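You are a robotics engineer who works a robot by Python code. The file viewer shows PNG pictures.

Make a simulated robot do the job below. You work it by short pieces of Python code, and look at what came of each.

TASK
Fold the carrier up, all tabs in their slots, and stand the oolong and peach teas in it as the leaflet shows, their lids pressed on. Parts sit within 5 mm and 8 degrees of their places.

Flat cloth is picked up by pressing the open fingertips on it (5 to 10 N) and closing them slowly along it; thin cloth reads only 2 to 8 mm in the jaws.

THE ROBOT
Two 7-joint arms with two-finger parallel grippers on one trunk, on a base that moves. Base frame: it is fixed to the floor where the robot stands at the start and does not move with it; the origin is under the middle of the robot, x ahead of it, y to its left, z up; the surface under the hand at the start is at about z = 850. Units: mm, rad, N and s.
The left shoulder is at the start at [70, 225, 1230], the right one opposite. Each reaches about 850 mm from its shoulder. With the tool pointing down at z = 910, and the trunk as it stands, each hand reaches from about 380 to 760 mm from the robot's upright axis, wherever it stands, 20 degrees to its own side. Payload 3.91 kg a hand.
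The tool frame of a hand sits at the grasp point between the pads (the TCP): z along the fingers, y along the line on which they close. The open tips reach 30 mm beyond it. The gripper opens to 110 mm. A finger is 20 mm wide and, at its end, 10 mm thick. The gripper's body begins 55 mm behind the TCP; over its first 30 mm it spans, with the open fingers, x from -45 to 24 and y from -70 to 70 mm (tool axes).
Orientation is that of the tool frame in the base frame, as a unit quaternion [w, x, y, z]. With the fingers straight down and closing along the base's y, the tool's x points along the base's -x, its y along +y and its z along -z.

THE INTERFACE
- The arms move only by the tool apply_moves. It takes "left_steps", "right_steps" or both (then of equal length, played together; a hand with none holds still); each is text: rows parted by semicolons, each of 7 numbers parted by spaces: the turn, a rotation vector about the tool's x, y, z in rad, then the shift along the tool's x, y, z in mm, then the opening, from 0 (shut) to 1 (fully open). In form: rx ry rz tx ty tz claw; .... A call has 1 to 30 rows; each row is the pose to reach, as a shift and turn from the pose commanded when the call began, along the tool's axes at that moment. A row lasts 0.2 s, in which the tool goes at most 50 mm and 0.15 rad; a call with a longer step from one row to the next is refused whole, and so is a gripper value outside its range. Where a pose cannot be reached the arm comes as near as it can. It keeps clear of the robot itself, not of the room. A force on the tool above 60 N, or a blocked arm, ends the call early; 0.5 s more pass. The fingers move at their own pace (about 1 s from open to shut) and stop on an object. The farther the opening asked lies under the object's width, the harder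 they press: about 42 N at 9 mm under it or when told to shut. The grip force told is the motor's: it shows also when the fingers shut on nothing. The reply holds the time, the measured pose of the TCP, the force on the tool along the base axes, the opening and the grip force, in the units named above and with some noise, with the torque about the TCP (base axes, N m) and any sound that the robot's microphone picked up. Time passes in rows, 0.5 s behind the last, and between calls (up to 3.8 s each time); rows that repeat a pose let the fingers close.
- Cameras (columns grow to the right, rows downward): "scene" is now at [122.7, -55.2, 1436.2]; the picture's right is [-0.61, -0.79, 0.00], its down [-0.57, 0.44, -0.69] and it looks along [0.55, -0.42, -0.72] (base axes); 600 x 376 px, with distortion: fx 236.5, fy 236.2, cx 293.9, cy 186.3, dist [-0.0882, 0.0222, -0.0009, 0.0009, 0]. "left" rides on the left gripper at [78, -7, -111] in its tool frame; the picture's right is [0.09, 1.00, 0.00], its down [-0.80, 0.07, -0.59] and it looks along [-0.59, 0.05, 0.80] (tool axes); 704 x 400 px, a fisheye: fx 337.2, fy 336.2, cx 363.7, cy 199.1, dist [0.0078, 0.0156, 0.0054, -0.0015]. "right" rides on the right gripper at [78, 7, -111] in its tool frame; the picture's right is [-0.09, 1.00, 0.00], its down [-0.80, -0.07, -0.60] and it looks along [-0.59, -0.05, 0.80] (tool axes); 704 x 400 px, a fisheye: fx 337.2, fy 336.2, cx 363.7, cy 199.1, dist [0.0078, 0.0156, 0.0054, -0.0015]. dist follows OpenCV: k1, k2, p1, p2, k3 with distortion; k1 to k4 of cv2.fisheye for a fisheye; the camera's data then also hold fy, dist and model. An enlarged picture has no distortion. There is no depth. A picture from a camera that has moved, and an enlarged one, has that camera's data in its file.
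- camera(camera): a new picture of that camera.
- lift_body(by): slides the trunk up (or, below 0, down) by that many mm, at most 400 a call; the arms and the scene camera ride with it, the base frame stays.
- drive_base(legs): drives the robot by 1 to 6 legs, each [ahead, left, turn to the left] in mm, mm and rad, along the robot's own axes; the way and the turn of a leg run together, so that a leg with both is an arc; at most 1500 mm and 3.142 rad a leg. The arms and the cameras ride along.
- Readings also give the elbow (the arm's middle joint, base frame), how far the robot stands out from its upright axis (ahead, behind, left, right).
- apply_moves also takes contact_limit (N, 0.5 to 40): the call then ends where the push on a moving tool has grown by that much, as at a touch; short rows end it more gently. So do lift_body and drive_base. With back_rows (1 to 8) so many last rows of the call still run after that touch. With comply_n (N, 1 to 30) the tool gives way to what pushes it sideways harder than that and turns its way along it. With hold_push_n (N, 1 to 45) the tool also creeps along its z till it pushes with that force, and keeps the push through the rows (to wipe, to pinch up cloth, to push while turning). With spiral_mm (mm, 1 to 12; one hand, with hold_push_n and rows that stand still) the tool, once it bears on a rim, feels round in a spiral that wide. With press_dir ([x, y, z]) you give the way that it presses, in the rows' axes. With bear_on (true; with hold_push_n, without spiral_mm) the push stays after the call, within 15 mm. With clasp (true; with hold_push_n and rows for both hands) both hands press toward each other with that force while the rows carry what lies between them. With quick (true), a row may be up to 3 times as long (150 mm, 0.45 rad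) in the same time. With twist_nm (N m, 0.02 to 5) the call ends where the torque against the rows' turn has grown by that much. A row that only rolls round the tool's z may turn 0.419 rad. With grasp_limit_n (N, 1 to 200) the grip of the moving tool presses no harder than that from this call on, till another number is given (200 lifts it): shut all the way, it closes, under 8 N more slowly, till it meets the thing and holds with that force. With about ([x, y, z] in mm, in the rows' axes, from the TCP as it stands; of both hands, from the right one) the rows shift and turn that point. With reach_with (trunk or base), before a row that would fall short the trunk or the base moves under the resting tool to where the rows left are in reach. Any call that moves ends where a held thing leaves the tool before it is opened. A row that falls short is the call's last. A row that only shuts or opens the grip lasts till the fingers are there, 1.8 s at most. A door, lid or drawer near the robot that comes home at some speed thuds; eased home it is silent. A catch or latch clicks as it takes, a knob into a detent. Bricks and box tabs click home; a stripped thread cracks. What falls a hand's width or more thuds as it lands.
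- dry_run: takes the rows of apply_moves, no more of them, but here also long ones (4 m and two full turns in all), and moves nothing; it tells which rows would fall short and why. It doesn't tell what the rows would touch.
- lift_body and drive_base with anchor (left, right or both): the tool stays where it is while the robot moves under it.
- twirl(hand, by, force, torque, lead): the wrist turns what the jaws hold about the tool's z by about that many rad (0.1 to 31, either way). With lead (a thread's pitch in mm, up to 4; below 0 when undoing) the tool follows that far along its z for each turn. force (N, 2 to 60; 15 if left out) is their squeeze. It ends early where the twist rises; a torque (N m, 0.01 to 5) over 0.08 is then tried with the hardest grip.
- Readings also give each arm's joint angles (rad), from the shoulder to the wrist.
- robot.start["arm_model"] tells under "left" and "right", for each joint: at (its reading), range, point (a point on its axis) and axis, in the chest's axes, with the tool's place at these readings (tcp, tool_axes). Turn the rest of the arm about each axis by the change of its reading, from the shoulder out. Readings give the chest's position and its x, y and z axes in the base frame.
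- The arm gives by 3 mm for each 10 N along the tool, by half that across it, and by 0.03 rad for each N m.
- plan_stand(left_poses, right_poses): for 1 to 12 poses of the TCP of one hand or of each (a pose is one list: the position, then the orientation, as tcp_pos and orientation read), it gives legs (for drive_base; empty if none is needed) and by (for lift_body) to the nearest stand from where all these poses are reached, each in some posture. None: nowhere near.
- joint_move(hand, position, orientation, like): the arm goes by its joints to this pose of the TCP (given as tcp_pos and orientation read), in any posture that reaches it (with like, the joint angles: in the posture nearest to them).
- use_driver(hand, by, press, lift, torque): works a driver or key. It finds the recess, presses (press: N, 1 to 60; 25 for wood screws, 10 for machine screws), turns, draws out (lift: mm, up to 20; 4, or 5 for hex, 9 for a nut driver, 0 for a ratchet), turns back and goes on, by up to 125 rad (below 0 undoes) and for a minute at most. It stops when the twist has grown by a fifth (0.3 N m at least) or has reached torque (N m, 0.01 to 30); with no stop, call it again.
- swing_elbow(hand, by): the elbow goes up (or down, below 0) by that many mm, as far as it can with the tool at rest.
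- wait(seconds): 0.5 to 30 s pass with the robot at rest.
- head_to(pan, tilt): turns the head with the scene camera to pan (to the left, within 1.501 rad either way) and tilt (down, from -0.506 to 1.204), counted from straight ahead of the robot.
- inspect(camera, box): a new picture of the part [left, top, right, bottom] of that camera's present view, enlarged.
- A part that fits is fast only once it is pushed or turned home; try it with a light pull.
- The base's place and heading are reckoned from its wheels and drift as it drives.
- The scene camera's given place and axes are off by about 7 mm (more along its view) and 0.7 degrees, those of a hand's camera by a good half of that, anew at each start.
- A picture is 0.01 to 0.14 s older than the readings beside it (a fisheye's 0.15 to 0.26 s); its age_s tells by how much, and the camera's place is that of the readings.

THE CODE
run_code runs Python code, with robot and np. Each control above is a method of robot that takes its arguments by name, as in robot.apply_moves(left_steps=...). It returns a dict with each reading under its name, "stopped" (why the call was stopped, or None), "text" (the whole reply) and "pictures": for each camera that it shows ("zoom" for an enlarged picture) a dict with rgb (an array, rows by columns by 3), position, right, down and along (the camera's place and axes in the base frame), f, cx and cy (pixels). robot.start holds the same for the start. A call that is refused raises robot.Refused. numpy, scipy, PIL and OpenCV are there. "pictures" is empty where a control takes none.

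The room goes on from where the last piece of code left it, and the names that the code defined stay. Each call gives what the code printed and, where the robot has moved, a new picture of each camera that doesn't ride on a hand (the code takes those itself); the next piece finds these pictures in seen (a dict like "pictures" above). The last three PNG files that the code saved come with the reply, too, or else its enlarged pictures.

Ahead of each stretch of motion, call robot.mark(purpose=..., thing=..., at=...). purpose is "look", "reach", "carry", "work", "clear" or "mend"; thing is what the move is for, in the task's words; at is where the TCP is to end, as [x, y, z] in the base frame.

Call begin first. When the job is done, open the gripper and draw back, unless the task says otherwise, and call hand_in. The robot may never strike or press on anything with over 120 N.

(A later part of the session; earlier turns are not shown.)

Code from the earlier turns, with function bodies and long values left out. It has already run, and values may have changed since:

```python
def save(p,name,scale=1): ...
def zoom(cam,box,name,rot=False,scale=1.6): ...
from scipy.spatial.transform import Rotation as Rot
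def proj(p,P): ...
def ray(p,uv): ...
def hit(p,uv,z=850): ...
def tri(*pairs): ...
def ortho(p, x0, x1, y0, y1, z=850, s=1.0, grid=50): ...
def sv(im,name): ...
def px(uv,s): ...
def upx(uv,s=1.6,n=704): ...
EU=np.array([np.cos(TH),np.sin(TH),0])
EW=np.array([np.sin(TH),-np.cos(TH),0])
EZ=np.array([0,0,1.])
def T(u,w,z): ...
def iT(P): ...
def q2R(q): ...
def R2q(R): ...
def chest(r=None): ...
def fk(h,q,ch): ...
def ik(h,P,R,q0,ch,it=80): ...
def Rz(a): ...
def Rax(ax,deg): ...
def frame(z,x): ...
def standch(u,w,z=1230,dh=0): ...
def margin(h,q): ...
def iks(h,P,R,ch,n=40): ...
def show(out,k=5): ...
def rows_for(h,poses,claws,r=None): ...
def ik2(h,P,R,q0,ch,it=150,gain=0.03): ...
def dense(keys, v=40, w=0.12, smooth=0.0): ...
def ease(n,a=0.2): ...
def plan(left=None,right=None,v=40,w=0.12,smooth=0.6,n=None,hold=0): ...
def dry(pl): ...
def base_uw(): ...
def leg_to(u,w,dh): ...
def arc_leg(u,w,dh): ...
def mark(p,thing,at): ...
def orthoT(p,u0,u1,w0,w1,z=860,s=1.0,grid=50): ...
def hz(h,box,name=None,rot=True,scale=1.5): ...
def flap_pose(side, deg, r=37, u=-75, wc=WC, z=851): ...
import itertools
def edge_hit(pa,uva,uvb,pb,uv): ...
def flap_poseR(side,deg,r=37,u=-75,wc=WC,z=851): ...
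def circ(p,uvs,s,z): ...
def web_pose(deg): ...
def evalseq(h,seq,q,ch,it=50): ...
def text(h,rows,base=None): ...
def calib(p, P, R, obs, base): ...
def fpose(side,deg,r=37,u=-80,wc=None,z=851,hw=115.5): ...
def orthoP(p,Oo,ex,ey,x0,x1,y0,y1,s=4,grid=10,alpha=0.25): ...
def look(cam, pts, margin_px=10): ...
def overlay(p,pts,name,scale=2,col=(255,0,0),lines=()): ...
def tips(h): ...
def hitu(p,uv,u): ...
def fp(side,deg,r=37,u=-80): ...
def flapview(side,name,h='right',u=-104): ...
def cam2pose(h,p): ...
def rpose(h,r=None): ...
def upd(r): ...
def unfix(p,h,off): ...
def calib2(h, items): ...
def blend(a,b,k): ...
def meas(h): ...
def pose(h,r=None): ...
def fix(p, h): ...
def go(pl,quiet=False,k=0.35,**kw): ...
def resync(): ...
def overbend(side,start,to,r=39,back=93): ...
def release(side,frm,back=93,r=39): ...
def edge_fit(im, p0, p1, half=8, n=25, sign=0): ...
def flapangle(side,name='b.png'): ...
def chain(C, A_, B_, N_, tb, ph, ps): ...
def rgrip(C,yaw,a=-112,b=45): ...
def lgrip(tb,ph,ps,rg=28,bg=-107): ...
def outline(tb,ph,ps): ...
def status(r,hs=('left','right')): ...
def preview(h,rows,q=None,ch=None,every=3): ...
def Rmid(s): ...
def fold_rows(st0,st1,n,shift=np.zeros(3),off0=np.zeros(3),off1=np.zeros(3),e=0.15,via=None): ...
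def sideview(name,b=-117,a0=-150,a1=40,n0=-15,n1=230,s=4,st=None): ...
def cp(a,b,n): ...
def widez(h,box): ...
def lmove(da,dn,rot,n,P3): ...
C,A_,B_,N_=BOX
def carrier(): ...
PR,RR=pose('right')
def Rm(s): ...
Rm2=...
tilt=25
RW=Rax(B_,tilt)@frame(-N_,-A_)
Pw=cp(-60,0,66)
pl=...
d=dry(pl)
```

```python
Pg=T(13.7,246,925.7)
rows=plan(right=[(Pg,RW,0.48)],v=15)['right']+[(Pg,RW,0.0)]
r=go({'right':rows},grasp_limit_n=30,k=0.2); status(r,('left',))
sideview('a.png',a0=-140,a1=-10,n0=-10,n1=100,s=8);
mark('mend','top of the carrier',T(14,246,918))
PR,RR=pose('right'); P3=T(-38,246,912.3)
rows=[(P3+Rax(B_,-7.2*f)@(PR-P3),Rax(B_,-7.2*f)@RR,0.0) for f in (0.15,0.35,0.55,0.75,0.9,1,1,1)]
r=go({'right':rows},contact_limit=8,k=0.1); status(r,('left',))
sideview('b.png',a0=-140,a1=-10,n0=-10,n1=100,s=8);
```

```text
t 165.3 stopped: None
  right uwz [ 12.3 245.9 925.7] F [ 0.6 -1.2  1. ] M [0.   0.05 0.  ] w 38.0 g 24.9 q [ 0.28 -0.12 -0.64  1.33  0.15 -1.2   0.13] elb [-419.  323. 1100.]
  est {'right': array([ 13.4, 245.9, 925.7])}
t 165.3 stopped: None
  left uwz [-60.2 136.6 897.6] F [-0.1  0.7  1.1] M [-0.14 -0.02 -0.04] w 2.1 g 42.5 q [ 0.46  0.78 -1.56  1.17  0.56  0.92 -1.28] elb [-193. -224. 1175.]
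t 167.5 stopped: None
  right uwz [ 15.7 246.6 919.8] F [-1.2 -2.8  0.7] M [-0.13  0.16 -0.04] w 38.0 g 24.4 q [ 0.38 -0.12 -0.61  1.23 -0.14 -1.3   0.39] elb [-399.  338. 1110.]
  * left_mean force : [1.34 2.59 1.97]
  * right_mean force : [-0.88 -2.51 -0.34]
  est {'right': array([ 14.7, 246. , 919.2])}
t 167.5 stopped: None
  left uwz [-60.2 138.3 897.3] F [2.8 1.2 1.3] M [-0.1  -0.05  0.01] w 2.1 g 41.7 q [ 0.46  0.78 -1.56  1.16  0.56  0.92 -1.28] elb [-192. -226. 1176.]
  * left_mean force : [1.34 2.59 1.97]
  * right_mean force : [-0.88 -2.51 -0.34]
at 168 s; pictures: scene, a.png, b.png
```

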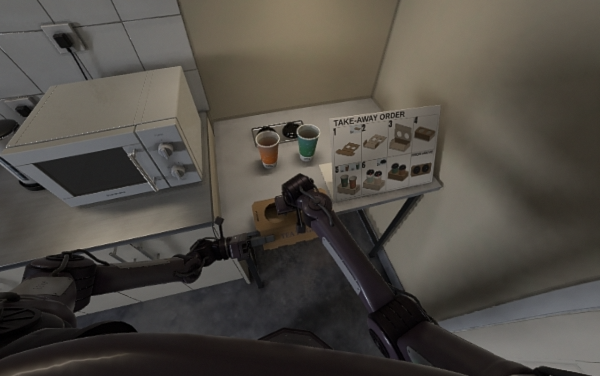

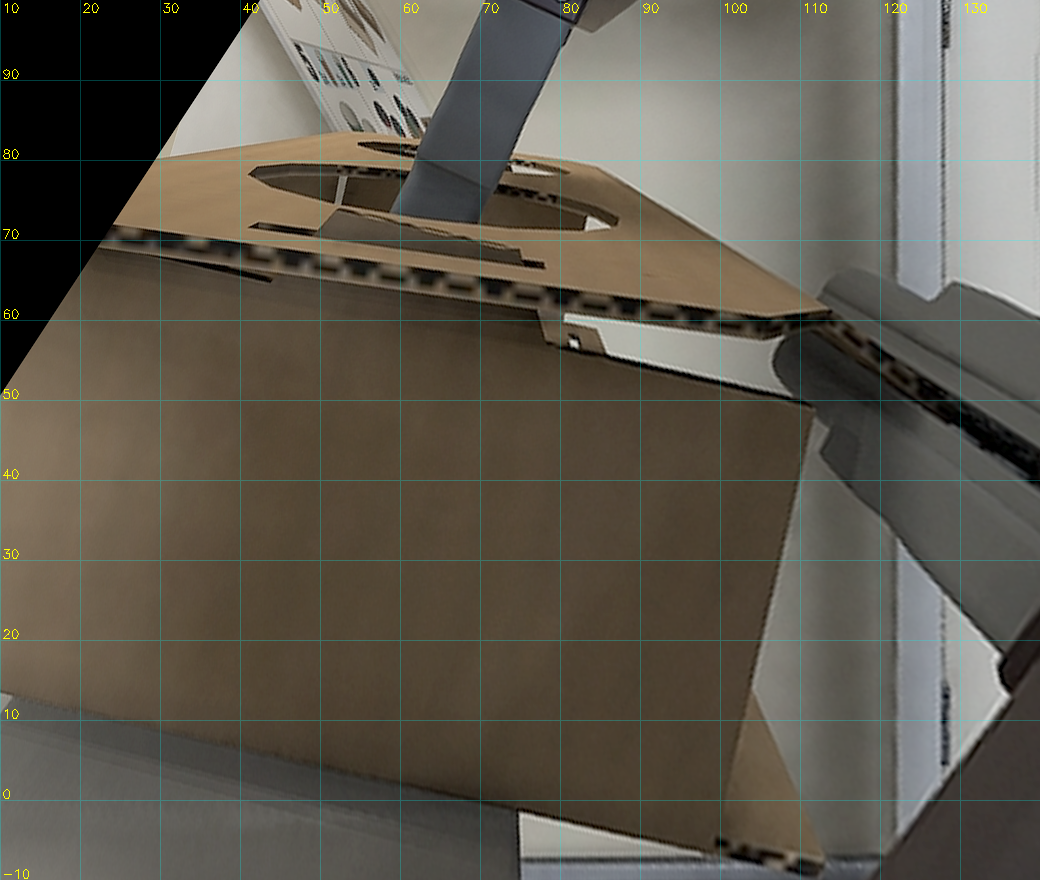

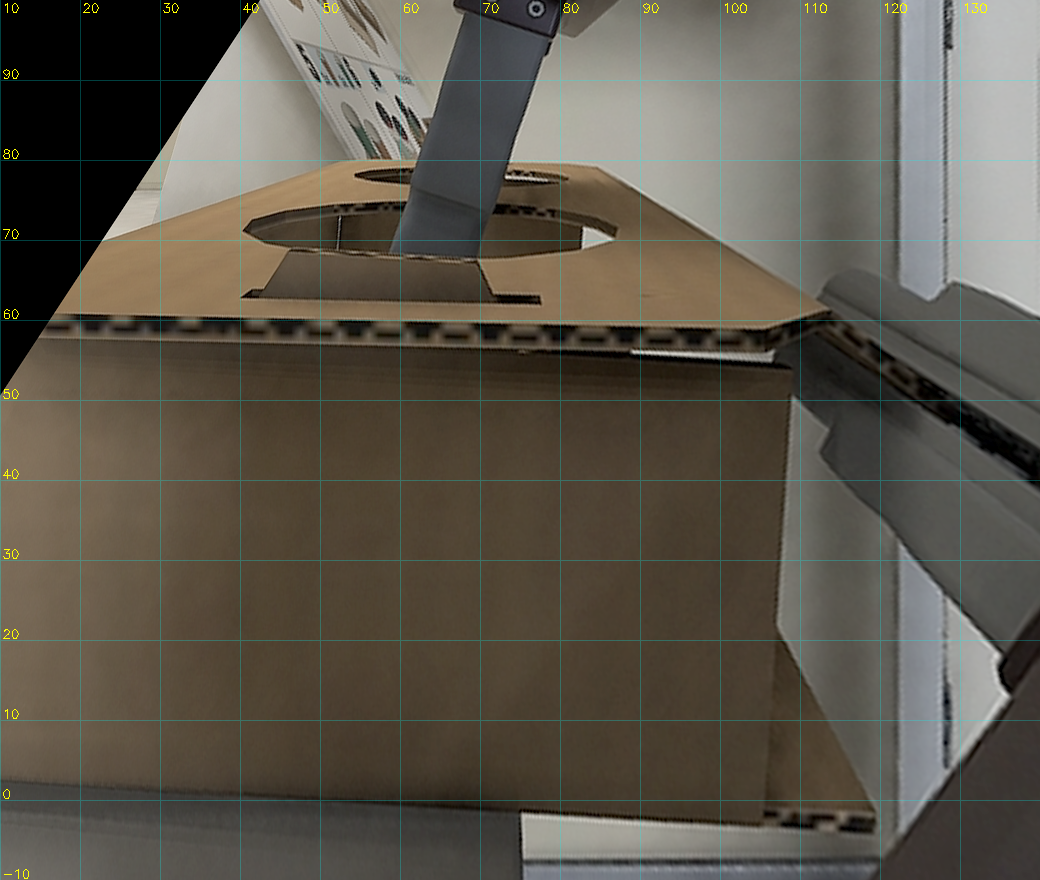

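```python
PR,RR=pose('right'); P3=T(-38,246,912.3)
rows=[(P3+Rax(B_,-2.6*f)@(PR-P3)+0.4*f*N_,Rax(B_,-2.6*f)@RR,0.0) for f in (0.33,0.66,1,1)]
r=go({'right':rows},grasp_limit_n=200,k=0.0); status(r,('left',))
sideview('a.png',a0=-140,a1=-10,n0=-10,n1=100,s=8);
```

```text
t 168.5 stopped: None
  right uwz [ 13.9 246.8 917.5] F [-0.9 -1.8  0.2] M [-0.13  0.19 -0.04] w 37.4 g 41.1 q [ 0.41 -0.13 -0.6   1.18 -0.22 -1.33  0.46] elb [-385.  336. 1114.]
  est {'right': array([ 15. , 246. , 917.2])}
t 168.5 stopped: None
  left uwz [-60.2 138.3 897.5] F [0.6 1.8 2.2] M [-0.05 -0.06  0.04] w 2.1 g 41.9 q [ 0.46  0.78 -1.56  1.17  0.56  0.92 -1.28] elb [-192. -226. 1176.]
at 169 s; pictures: scene, a.png
```

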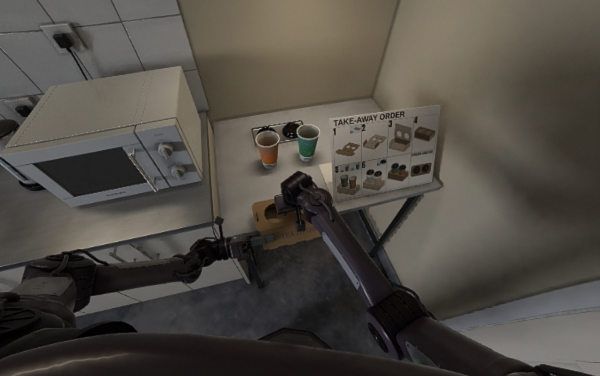

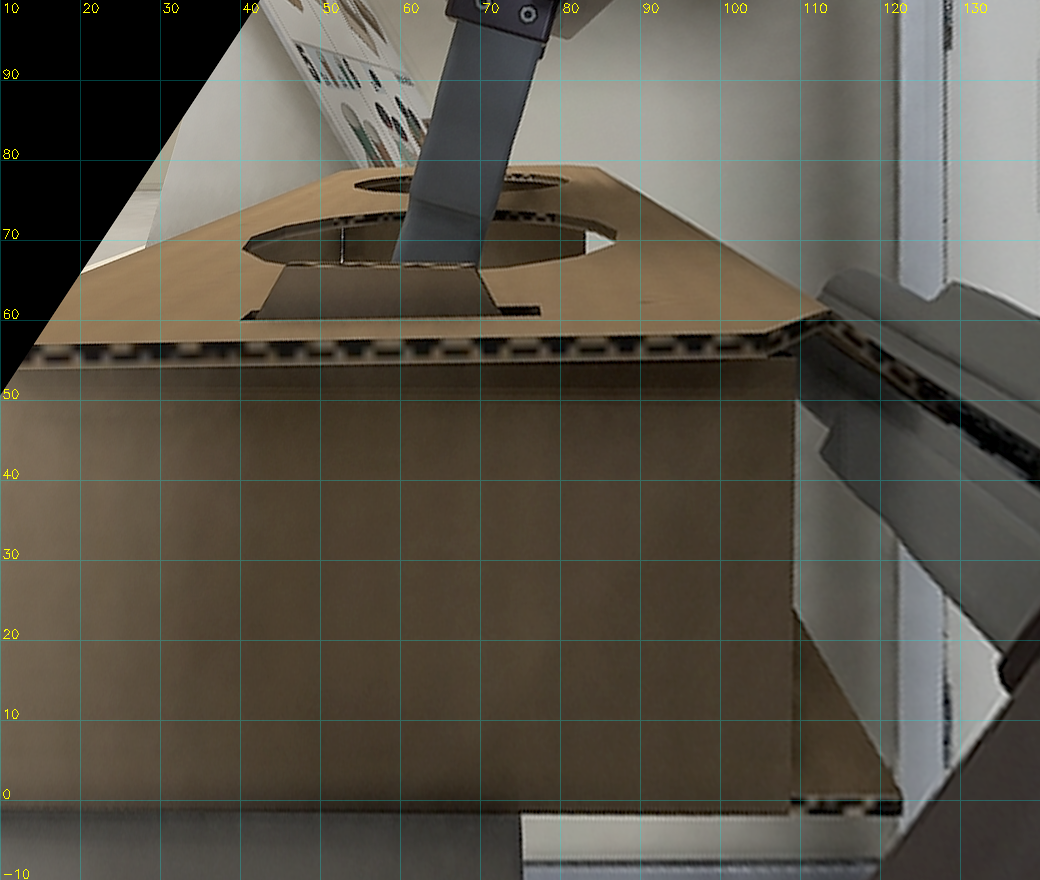

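```python
PL,RL_=pose('left'); no=-np.sin(np.radians(38))*A_+np.cos(np.radians(38))*N_
mark('clear','front wall of the carrier',PL+9*no-56*B_)
rows=[(PL+1*no,RL_,0.11),(PL+3*no,RL_,0.11),(PL+5*no,RL_,0.11)]+[(PL+(5+4*f)*no-56*f*B_,RL_,0.11) for f in (0.15,0.4,0.7,0.92,1,1,1)]
r=go({'left':rows},k=0.15); status(r,('right',))
sideview('a.png',a0=-190,a1=-10,n0=-10,n1=100,s=6);
z=look('scene',np.vstack(outline(90,90,20)),25); overlay(z,[],'b.png',2);
```

```text
t 170.6 stopped: None
  left uwz [-65.8  80.3 904.2] F [ 0.3 -0.5  0.7] M [ 0.02 -0.    0.05] w 12.1 g 0.1 q [ 0.4   0.89 -1.53  1.21  0.61  1.   -1.25] elb [-203. -255. 1194.]
  * left_mean force : [-0.52  0.23 -0.36]
  * right_mean force : [ 0.27 -0.07  1.53]
  est {'left': array([-65.6,  81.9, 904. ])}
t 170.6 stopped: None
  right uwz [ 14.9 246.4 918.3] F [-0.6 -1.1  2.1] M [ 0.01 -0.04 -0.07] w 37.6 g 41.1 q [ 0.41 -0.14 -0.59  1.18 -0.22 -1.33  0.45] elb [-388.  335. 1116.]
  * left_mean force : [-0.52  0.23 -0.36]
  * right_mean force : [ 0.27 -0.07  1.53]
at 171 s; pictures: scene, a.png, b.png
```

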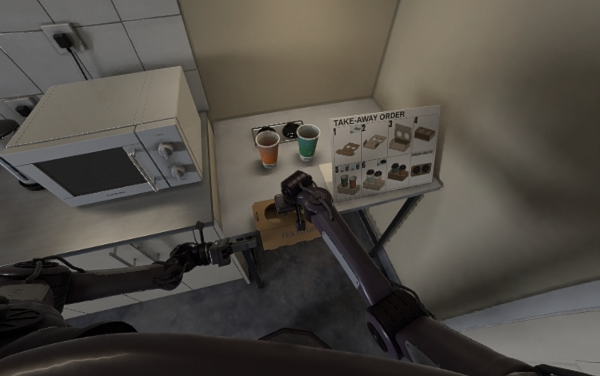

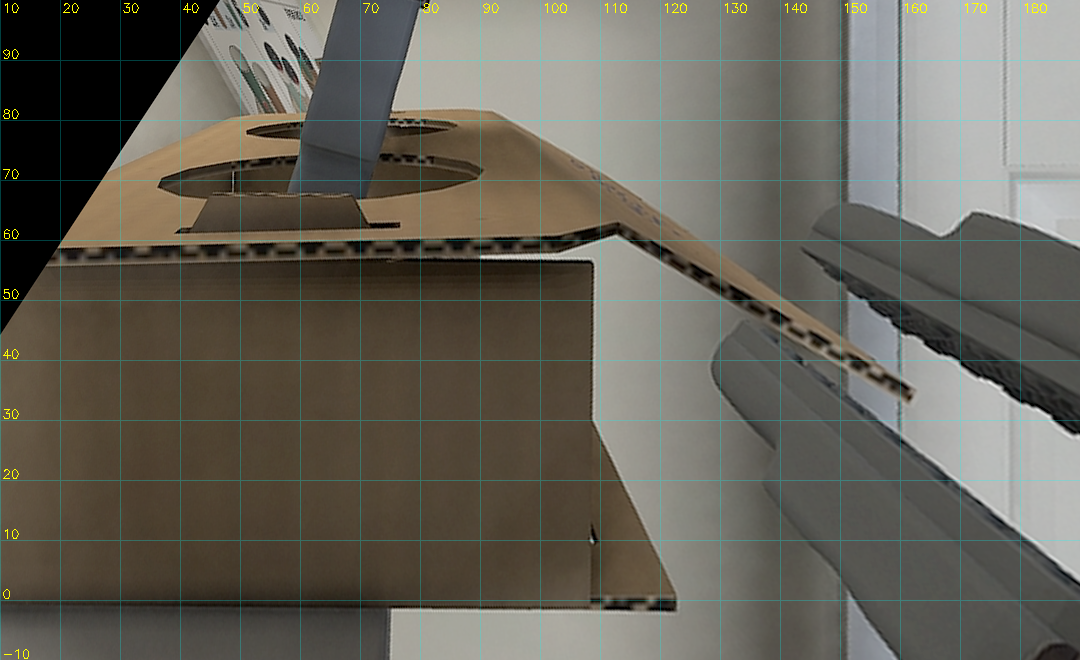

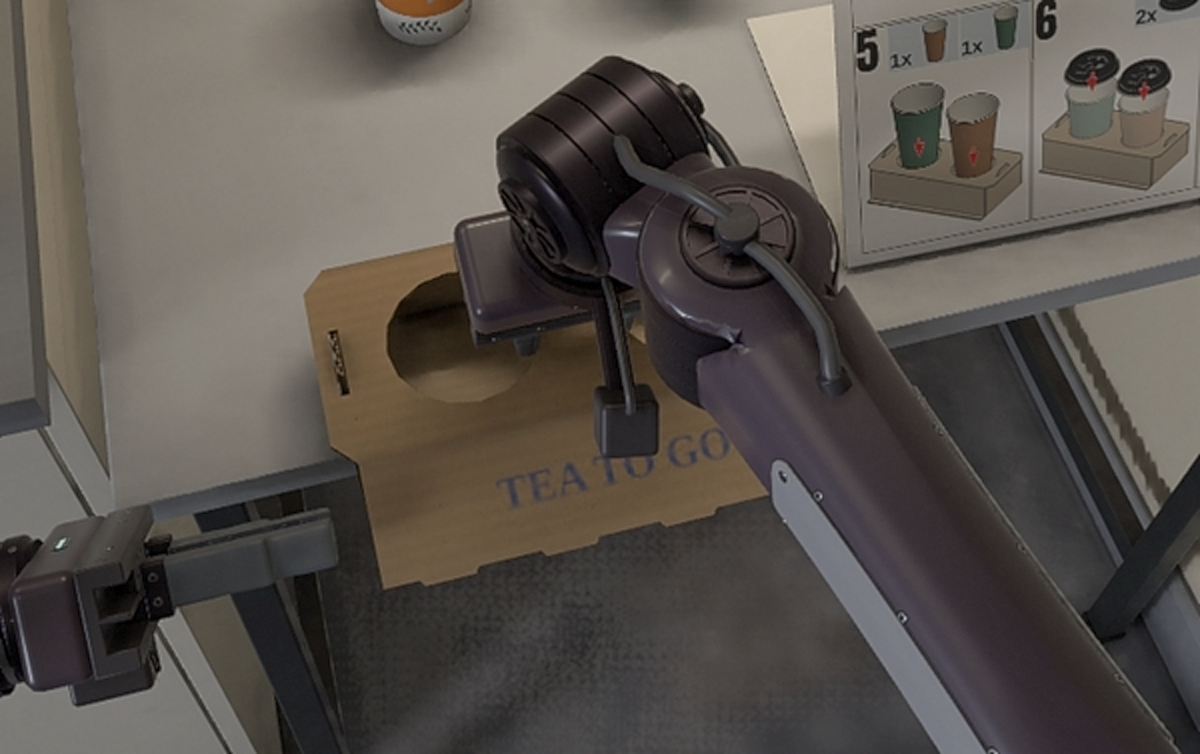

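```python
PL,RL_=pose('left')
RP=Rax(N_,30)@RL_
print(np.round([RP[:,2]@A_,RP[:,2]@B_],2))
def boxpts(x,y,z): return np.array(list(itertools.product(x,y,z)),float)
TIP=boxpts((-10,10),(-9.5,9.5),(30,)); FING=np.vstack([TIP,boxpts((-10,10),(-16,16),(10,-55))])
BODY=np.vstack([boxpts((-45,24),(-60,60),(-55,-115)),boxpts((58,98),(-27,13),(-91,-131)),boxpts((-45,45),(-45,45),(-125,-230))])
def abn(X): d=np.asarray(X)-C; return np.stack([d@A_,d@B_,d@N_],-1)
P3=cp(-113,0,61.7)
def push_pose(psi,gap=0,r=36,b=-72):
    dd=-np.cos(np.radians(psi))*A_-np.sin(np.radians(psi))*N_; no=-np.sin(np.radians(psi))*A_+np.cos(np.radians(psi))*N_
    W=FING@RP.T; tipc=RP[:,2]*30
    P=P3+b*B_+r*dd-tipc
    X=P+W; sel=abn(X)[:,1]>-125
    P=P+no*(1.25+gap-((X[sel]-P3)@no).min()); return P
for psi,gap in ((30,10),(30,0),(50,0),(70,0),(91,0)):
    P=push_pose(psi,gap); Bp=abn(P+BODY@RP.T); Fp=abn(P+FING@RP.T)
    low=Bp[Bp[:,2]<8]
    print(psi,abn(P).round(),'finger min n',Fp[:4,2].min().round(1),'body low pts max a',low[:,0].max().round() if len(low) else None,'cam',abn(P+RP@np.array([78,-7,-111])).round())
app=plan(left=[(PL+22*N_-12*A_,Rax(N_,12)@RL_,0.0),(push_pose(30,12),RP,0.0)],v=25,smooth=0.5)['left']
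print(abn(np.array([p+R[:,2]*30 for p,R,_ in app])).round())
arc=[(push_pose(30,3),RP,0.0)]+[(push_pose(p),RP,0.0) for p in (33,40,48,56,63,69,74,77,78,78)]
preview('left',app+arc,every=5); dry({'left':app+arc})
```

```text
[0.5  0.87]
30 [-171.  -98.   64.] finger min n 50.2 body low pts max a -196.0 cam [-169. -227.  108.]
30 [-166.  -98.   55.] finger min n 41.6 body low pts max a -191.0 cam [-164. -227.   99.]
50 [-160.  -98.   41.] finger min n 27.7 body low pts max a -185.0 cam [-158. -227.   85.]
70 [-152.  -98.   32.] finger min n 18.6 body low pts max a -131.0 cam [-150. -227.   76.]
91 [-140.  -98.   26.] finger min n 11.8 body low pts max a -119.0 cam [-138. -227.   69.]
[[-141. -135.   58.]
 [-144. -134.   68.]
 [-147. -122.   72.]
 [-151. -103.   70.]
 [-155.  -82.   67.]
 [-157.  -72.   66.]]
0 [-69.  82. 910.] [ 0.38  0.91 -1.52  1.26  0.63  0.93 -1.26] e0.0 elb [-206. -267. 1193.] j5 [-130. -150.  944.] j6 [ -78. -108.  910.]
5 [-98. 148. 918.] [ 0.17  0.78 -1.45  1.5   0.85  0.39 -1.45] e0.0 elb [-247. -254. 1156.] j5 [-244.  -67.  940.] j6 [-192.  -17.  919.]
10 [-85. 149. 891.] [ 0.17  0.7  -1.41  1.35  0.84  0.46 -1.4 ] e0.0 elb [-252. -236. 1141.] j5 [-233.  -63.  915.] j6 [-178.  -17.  892.]
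15 [-75. 149. 882.] [ 0.17  0.67 -1.38  1.28  0.82  0.49 -1.39] e0.0 elb [-254. -229. 1136.] j5 [-224.  -61.  906.] j6 [-169.  -17.  883.]
16 [-75. 149. 882.] [ 0.17  0.67 -1.38  1.28  0.82  0.49 -1.39] e0.0 elb [-254. -229. 1136.] j5 [-224.  -61.  906.] j6 [-169.  -17.  883.]
dry(17 rows): every row is in reach
at 171 s; pictures: scene
```

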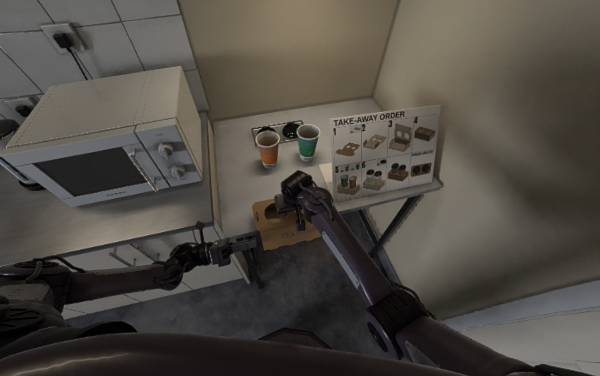

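```python
mark('work','front wall of the carrier',push_pose(91))
r=go({'left':app+arc},k=0.15,grasp_limit_n=20); status(r,('right',))
sideview('a.png',a0=-160,a1=-60,n0=-15,n1=75,s=10);
z=widez('right',[230,0,500,90]); overlay(z,[],'b.png',1.4);
```

```text
t 174.2 stopped: None
  left uwz [-76.5 148.1 884.2] F [-3.9 -1.1  7.3] M [-0.12  0.15 -0.04] w 0.0 g 6.0 q [ 0.17  0.68 -1.4   1.3   0.85  0.49 -1.38] elb [-253. -228. 1141.]
  est {'left': array([-75.1, 148.5, 882.1])}
t 174.2 stopped: None
  right uwz [ 15.2 248.  916.4] F [ 2.9  2.  -1. ] M [-0.19  0.49 -0.08] w 37.6 g 40.8 q [ 0.41 -0.13 -0.61  1.18 -0.21 -1.32  0.46] elb [-383.  340. 1114.]
at 174 s; pictures: scene, a.png, b.png
```

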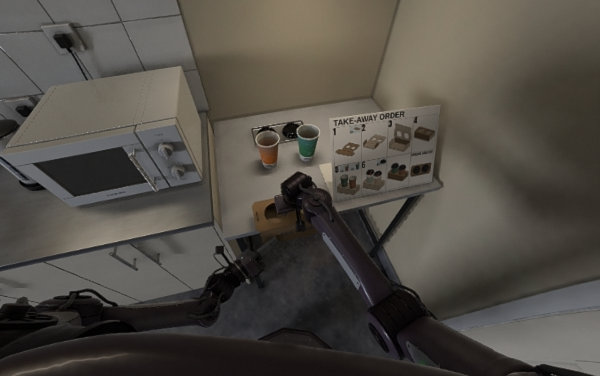

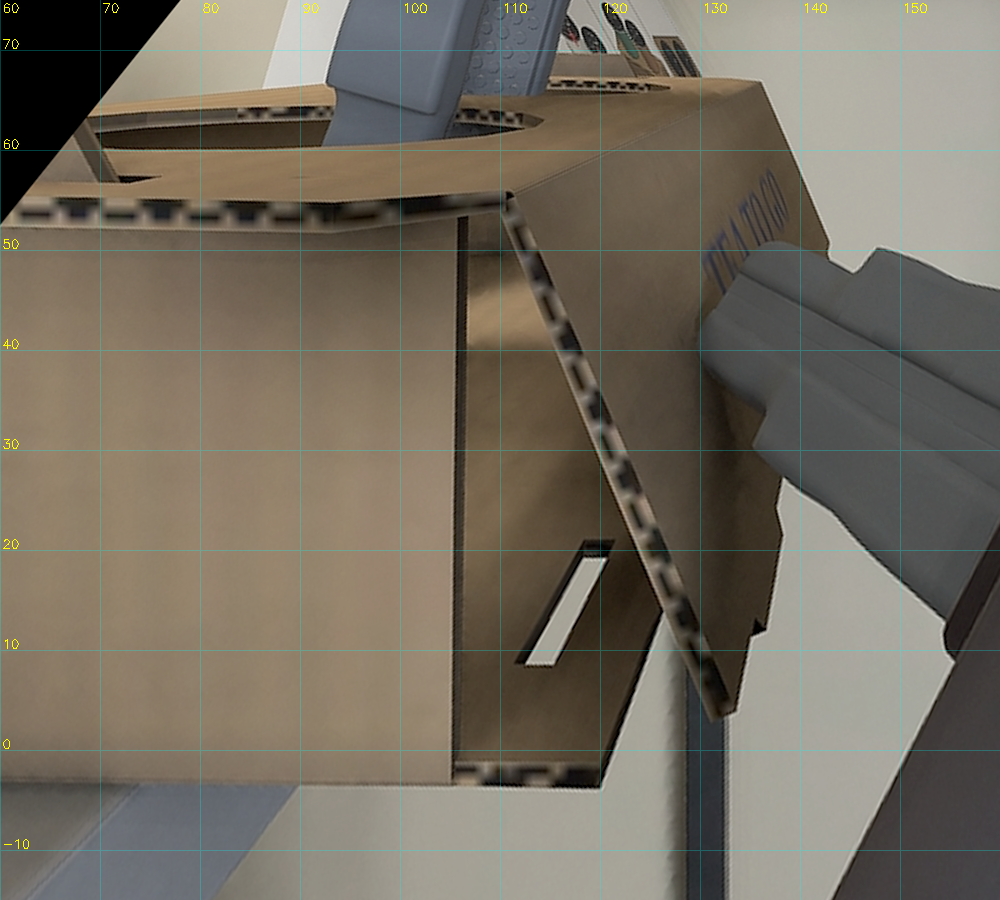

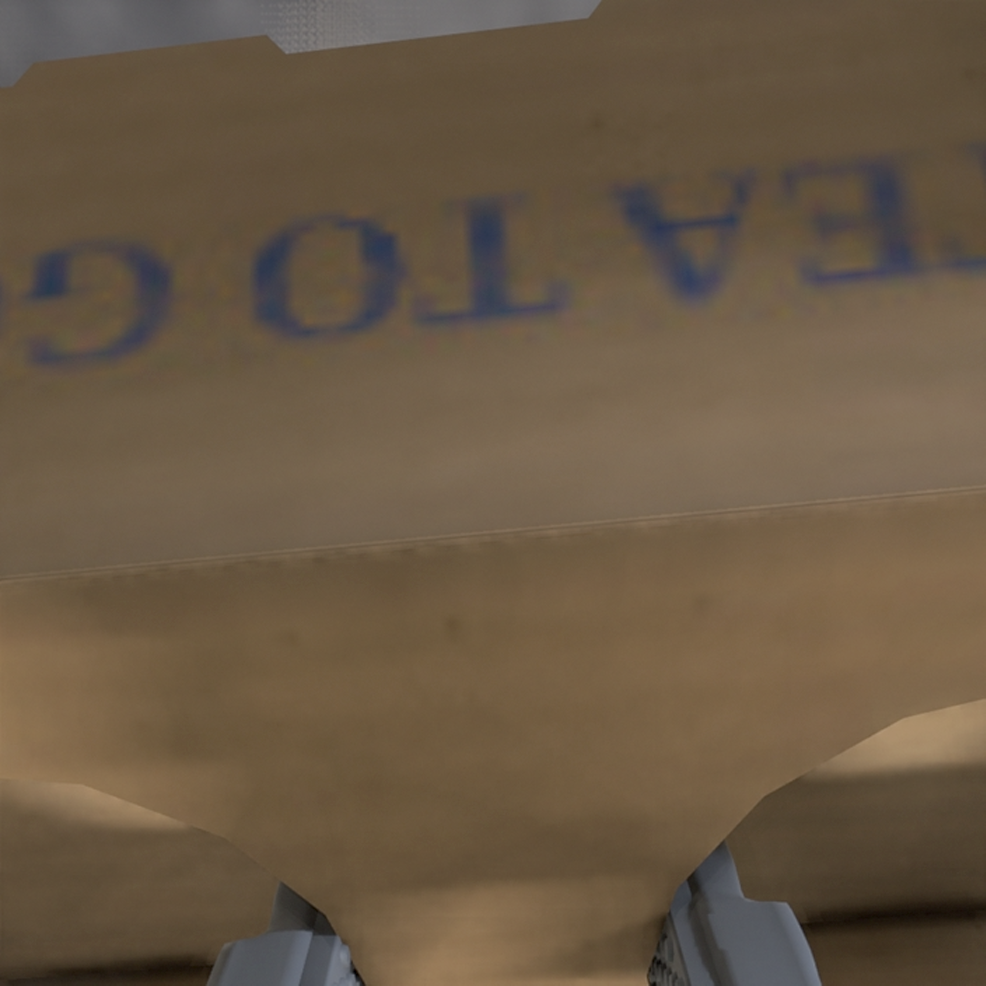

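```python
PL,RL_=pose('left'); PR,RR=pose('right'); P2=T(72,246,911)
fs=(0.3,0.6,0.85,1,1,1)
pl={'left':[(PL+f*(8.0*N_+0.5*A_),RL_,0.0) for f in fs],'right':[(P2+Rax(B_,-1.0*f)@(PR-P2),Rax(B_,-1.0*f)@RR,0.0) for f in fs]}
print(abn(pl['right'][-1][0])-abn(PR))
r=go(pl,k=0.0)
sideview('a.png',a0=-160,a1=-60,n0=-15,n1=75,s=10);
```

```text
[0.11 0.   0.99]
t 175.4 stopped: None
  left uwz [-76.3 148.4 889.1] F [-4.3 -1.   0.9] M [-0.02 -0.02 -0.09] w 0.0 g 6.2 q [ 0.18  0.71 -1.41  1.34  0.84  0.46 -1.39] elb [-246. -235. 1144.]
  right uwz [ 17.  246.  919.4] F [4.2 2.  0.8] M [-0.05  0.2  -0.22] w 37.6 g 41.0 q [ 0.43 -0.14 -0.59  1.16 -0.28 -1.34  0.52] elb [-381.  338. 1120.]
  * left_mean force : [-3.72 -0.7   0.93]
  * right_mean force : [4.36 1.4  0.18]
  est {'left': array([-74.6, 148.5, 890.1]), 'right': array([ 15.1, 246. , 918.2])}
at 175 s; pictures: scene, a.png
```

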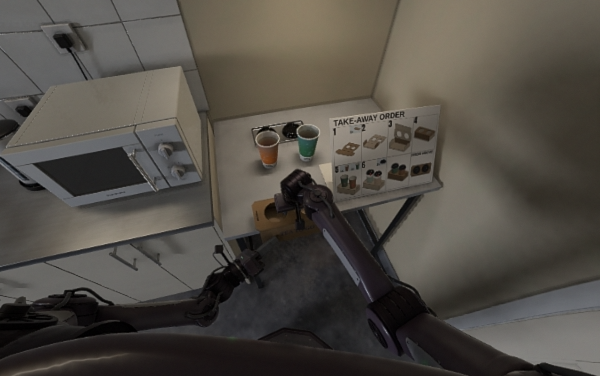

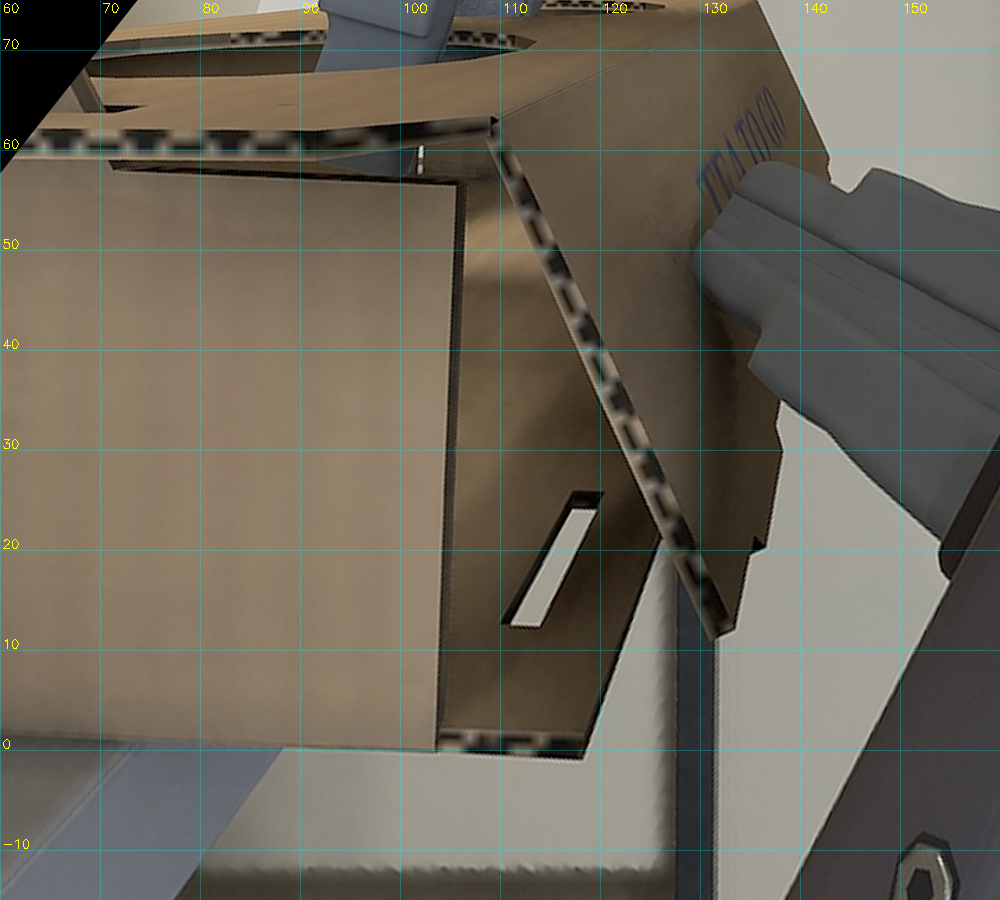

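```python
PL,RL_=pose('left')
def arcd(p0,p1,r=26): return r*(np.cos(np.radians(p0))-np.cos(np.radians(p1)))*A_-r*(np.sin(np.radians(p1))-np.sin(np.radians(p0)))*N_
rows=[(PL+arcd(65.5,p)+0.5*N_*(p-65.5)/25,RL_,0.0) for p in (69,73,77,81,85,88,90.5,90.5,90.5)]
r=go({'left':rows},k=0.0,contact_limit=6); status(r,('right',)); print(r['text'].split('head pan')[1])
sideview('a.png',a0=-160,a1=-60,n0=-15,n1=75,s=10);
z=widez('right',[230,0,500,90]); overlay(z,[],'b.png',1.4);
```

```text
t 177.4 stopped: None
  left uwz [-66.5 148.1 886.7] F [-5.2 -1.9  0.4] M [-0.02  0.01 -0.04] w 0.0 g 6.5 q [ 0.19  0.7  -1.4   1.31  0.83  0.47 -1.37] elb [-247. -229. 1145.]
  * left_mean force : [-5.36 -1.13  0.54]
  * right_mean force : [4.81 0.88 0.2 ]
  est {'left': array([-63.6, 148.5, 888.2])}
t 177.4 stopped: None
  right uwz [ 17.5 246.  919.8] F [4.9 2.  0.4] M [ 0.02  0.21 -0.34] w 37.6 g 40.7 q [ 0.43 -0.14 -0.59  1.16 -0.28 -1.34  0.52] elb [-381.  338. 1120.]
  * left_mean force : [-5.36 -1.13  0.54]
  * right_mean force : [4.81 0.88 0.2 ]
, tilt: [0.119, 0.92]
at 177 s; pictures: scene, a.png, b.png
```

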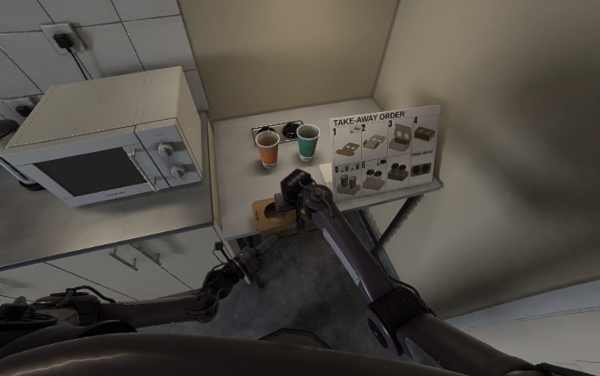

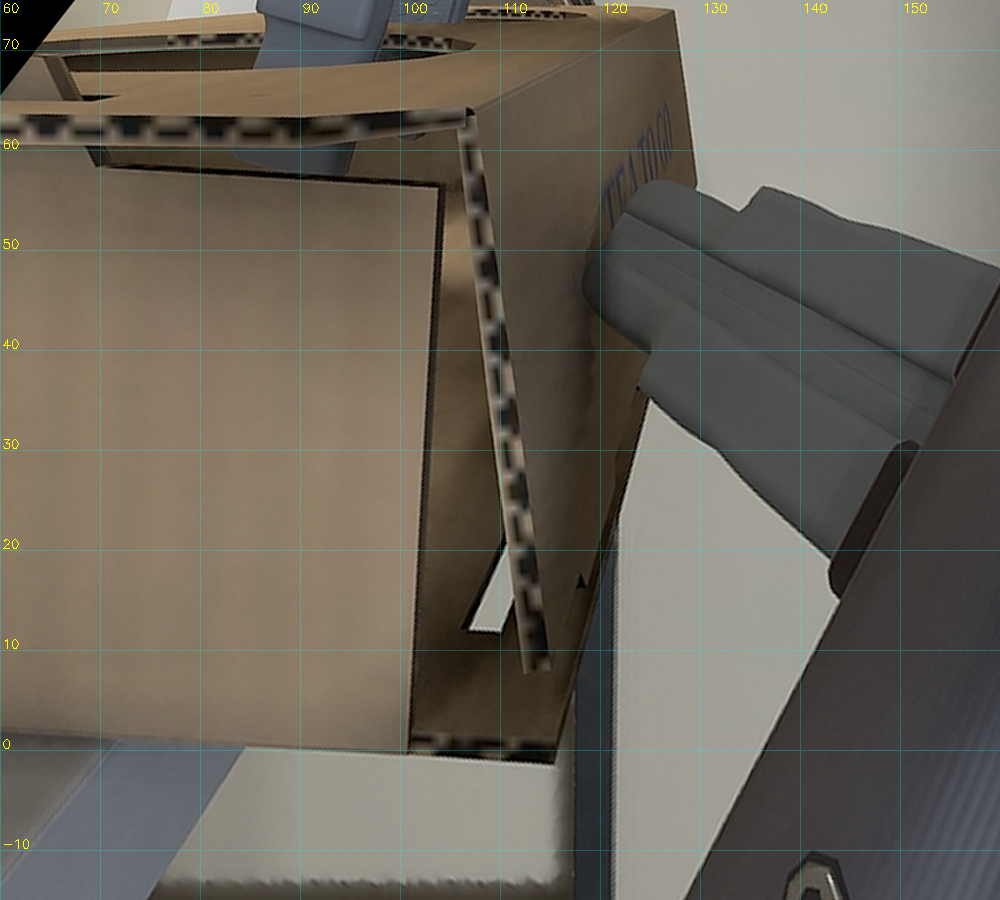

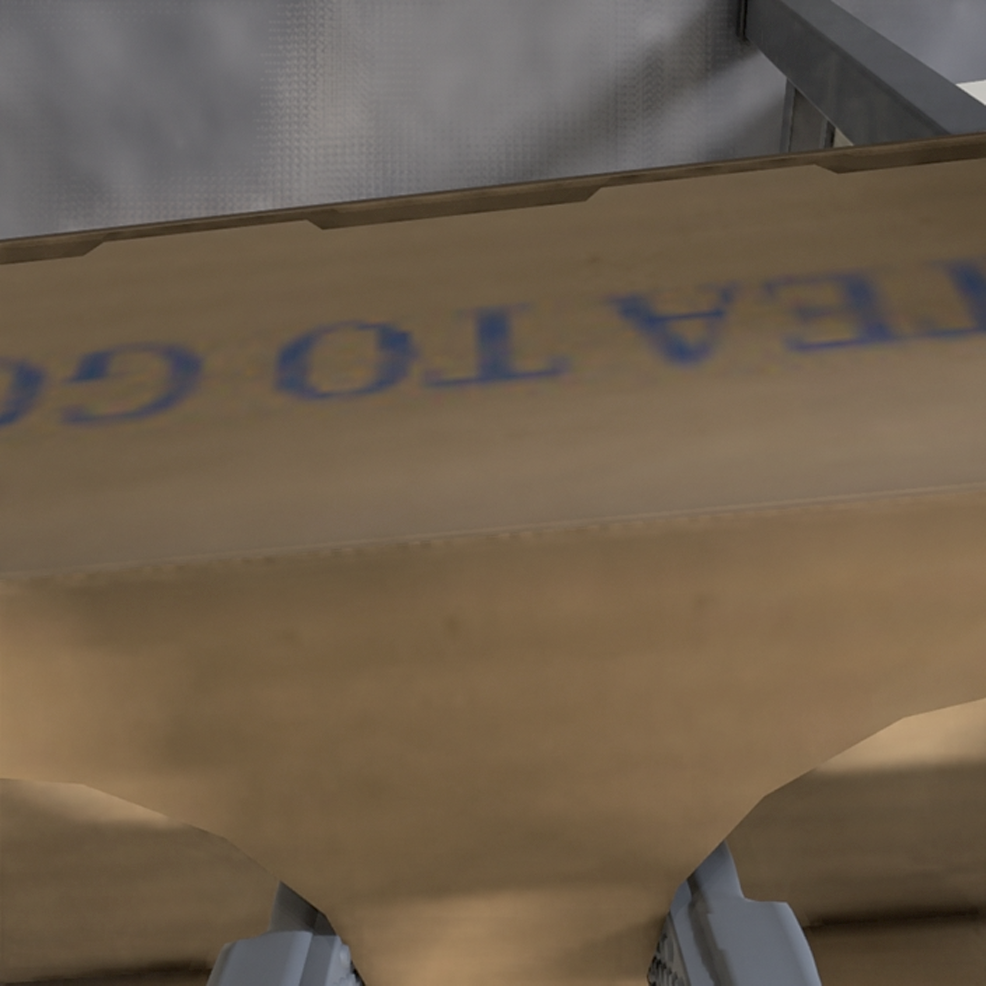

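```python
import inspect as _ins
print(pose('left'), pose('right'))
sideview('a.png',a0=-160,a1=-60,n0=-15,n1=75,s=10)
```

```text
(array([ 223.09, -114.76,  888.19]), array([[ 0.75, -0.59,  0.29],
       [ 0.22, -0.18, -0.96],
       [ 0.62,  0.79, -0.  ]])) (array([ 278.25, -227.24,  918.22]), array([[-0.95,  0.22,  0.23],
       [ 0.22,  0.97, -0.06],
       [-0.24, -0.  , -0.97]]))
at 177 s; pictures: a.png
```

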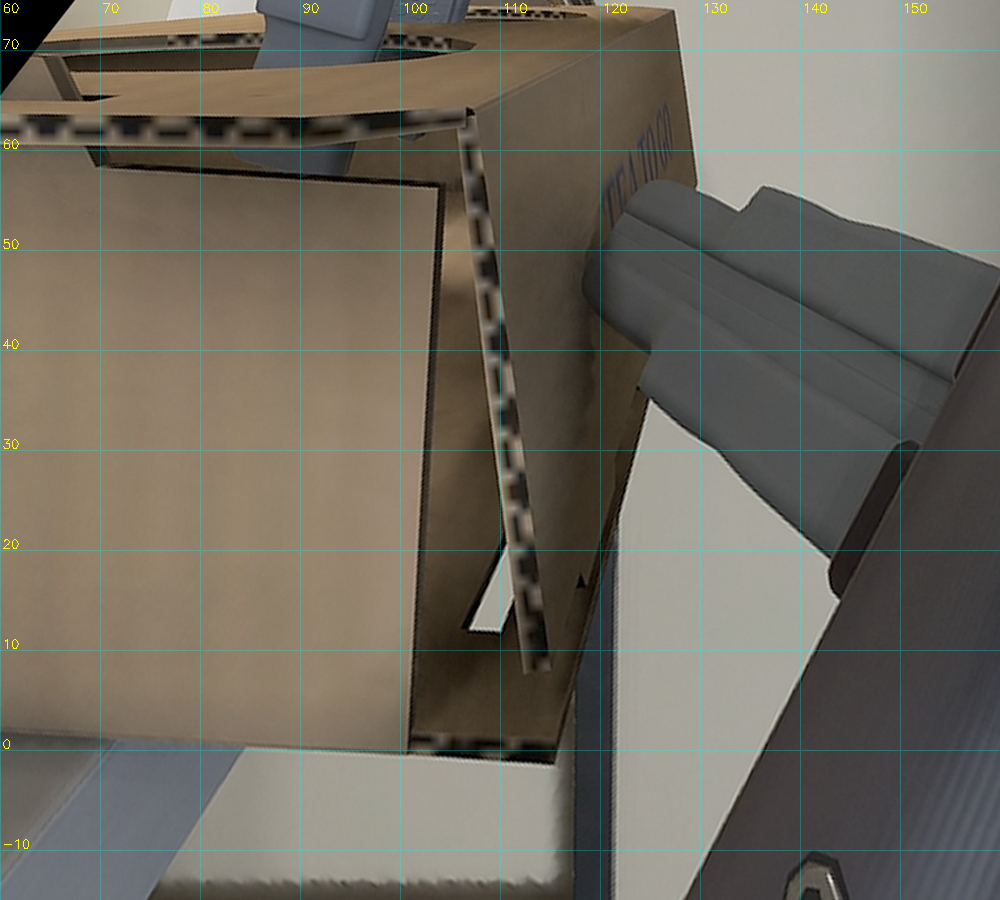

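```python
P,R=pose('left')
Pn=P+4.0*A_
mark('work','front wall of the carrier',Pn)
r=go(plan(left=[(Pn,R,None)],n=3,hold=2),k=0.0)
sideview('a.png',a0=-160,a1=-60,n0=-15,n1=75,s=10)
z=widez('right',[230,0,500,90]); sv(z['rgb'],'b.png')
```

```text
t 178.5 stopped: None
  left uwz [-62.5 148.  886.6] F [-5.  -2.   1.2] M [-0.01 -0.02 -0.05] w 0.0 g 6.7 q [ 0.19  0.7  -1.4   1.3   0.82  0.48 -1.36] elb [-247. -228. 1141.]
  * left_mean force : [-5.23 -1.3   1.16]
  * right_mean force : [ 5.18  1.61 -0.01]
  est {'left': array([-59.6, 148.6, 888.2])}
at 179 s; pictures: scene, a.png, b.png
```

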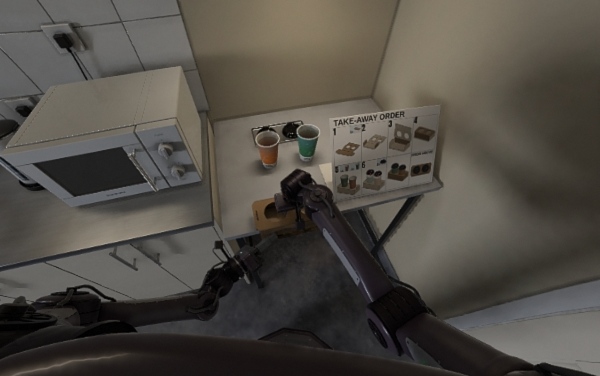

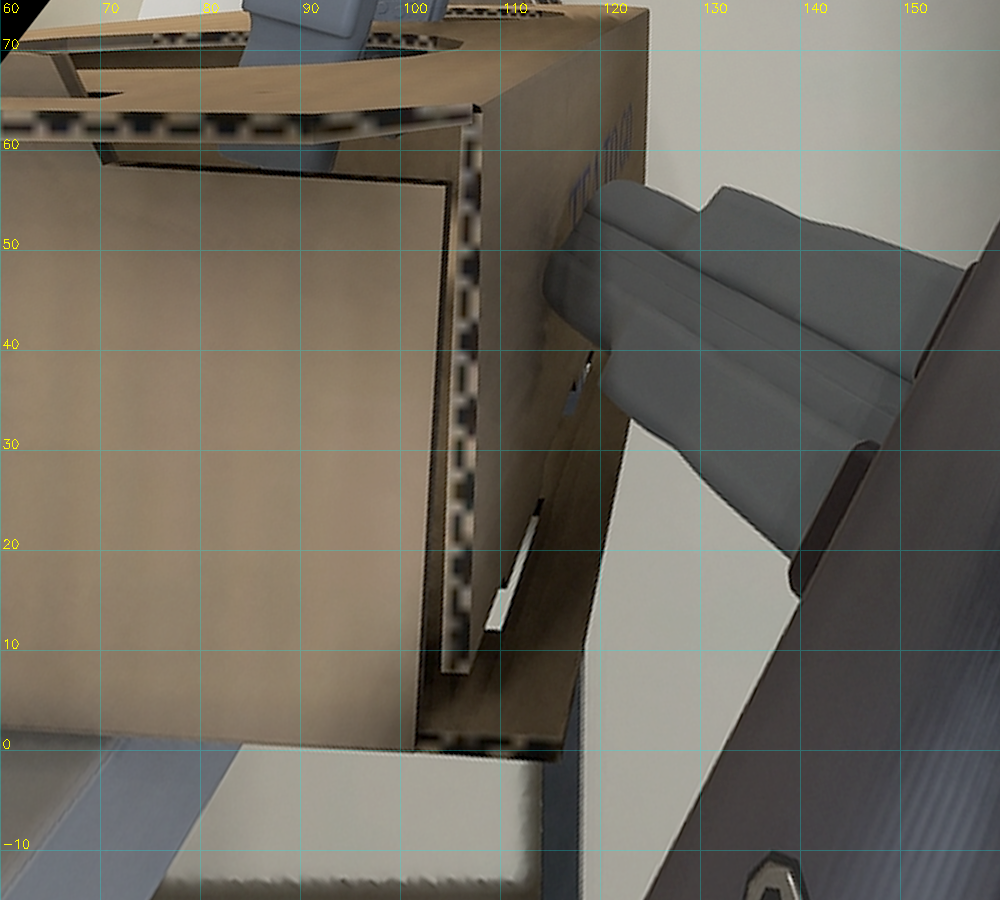

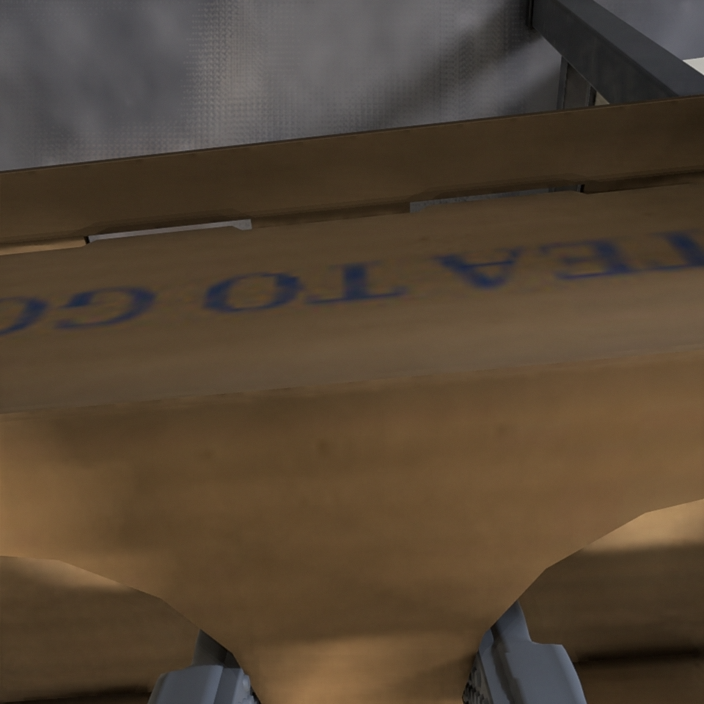

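```python
PL,RL=pose('left'); PR,RR=pose('right')
PLn=PL+0.4*A_-4.0*EZ; PRn=PR-3.0*EZ
mark('work','front tabs of the carrier into their slots',PLn)
r=go(plan(left=[(PLn,RL,None)],right=[(PRn,RR,None)],n=4,hold=2),k=0.0)
print(r['text'][-600:])
sideview('a.png',a0=-160,a1=-60,n0=-15,n1=75,s=10)
z=widez('right',[230,0,500,90]); sv(z['rgb'],'b.png')
```

```text
t 179.8 stopped: None
  left uwz [-61.6 147.8 883. ] F [-5.3 -0.6  2.5] M [-0.04  0.02 -0.06] w 0.0 g 6.2 q [ 0.19  0.69 -1.39  1.28  0.82  0.49 -1.36] elb [-250. -224. 1144.]
  right uwz [ 15.  246.3 917. ] F [4.9 0.7 0.4] M [ 0.07  0.25 -0.38] w 37.6 g 41.0 q [ 0.43 -0.13 -0.6   1.16 -0.28 -1.33  0.52] elb [-381.  338. 1120.]
  * left_mean force : [-5.66 -1.04  1.56]
  * right_mean force : [5.37 1.49 0.13]
  * heard : click, click, click, click
  est {'left': array([-59.2, 148.6, 884.2]), 'right': array([ 15.1, 246. , 915.2])}
pper_width: 37.6
right_grasp_force: 41.0
right_joint angles: [0.429, -0.134, -0.595, 1.161, -0.278, -1.328, 0.522]
right_elbow: [-128.1, -229.1, 1120.5]
left joints allow a turn about the tool's z of: [1.92, -5.76]
right joints allow a turn about the tool's z of: [0.0, -5.76]
trunk travel left (down, up): [-874.0, 66.0]
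robot x, y, heading: [-202.1, 32.5, -0.606]
stands out: [574.0, 265.0, 474.0, 285.0]
chest position: [-197.6, 31.3, 1380.2]
chest axes: [[0.8212, -0.5706, -0.003], [0.5706, 0.8212, -0.0012], [0.0031, -0.0007, 1.0]]
head pan, tilt: [0.119, 0.92]
heard: click, click, click, click
at 180 s; pictures: scene, a.png, b.png
```

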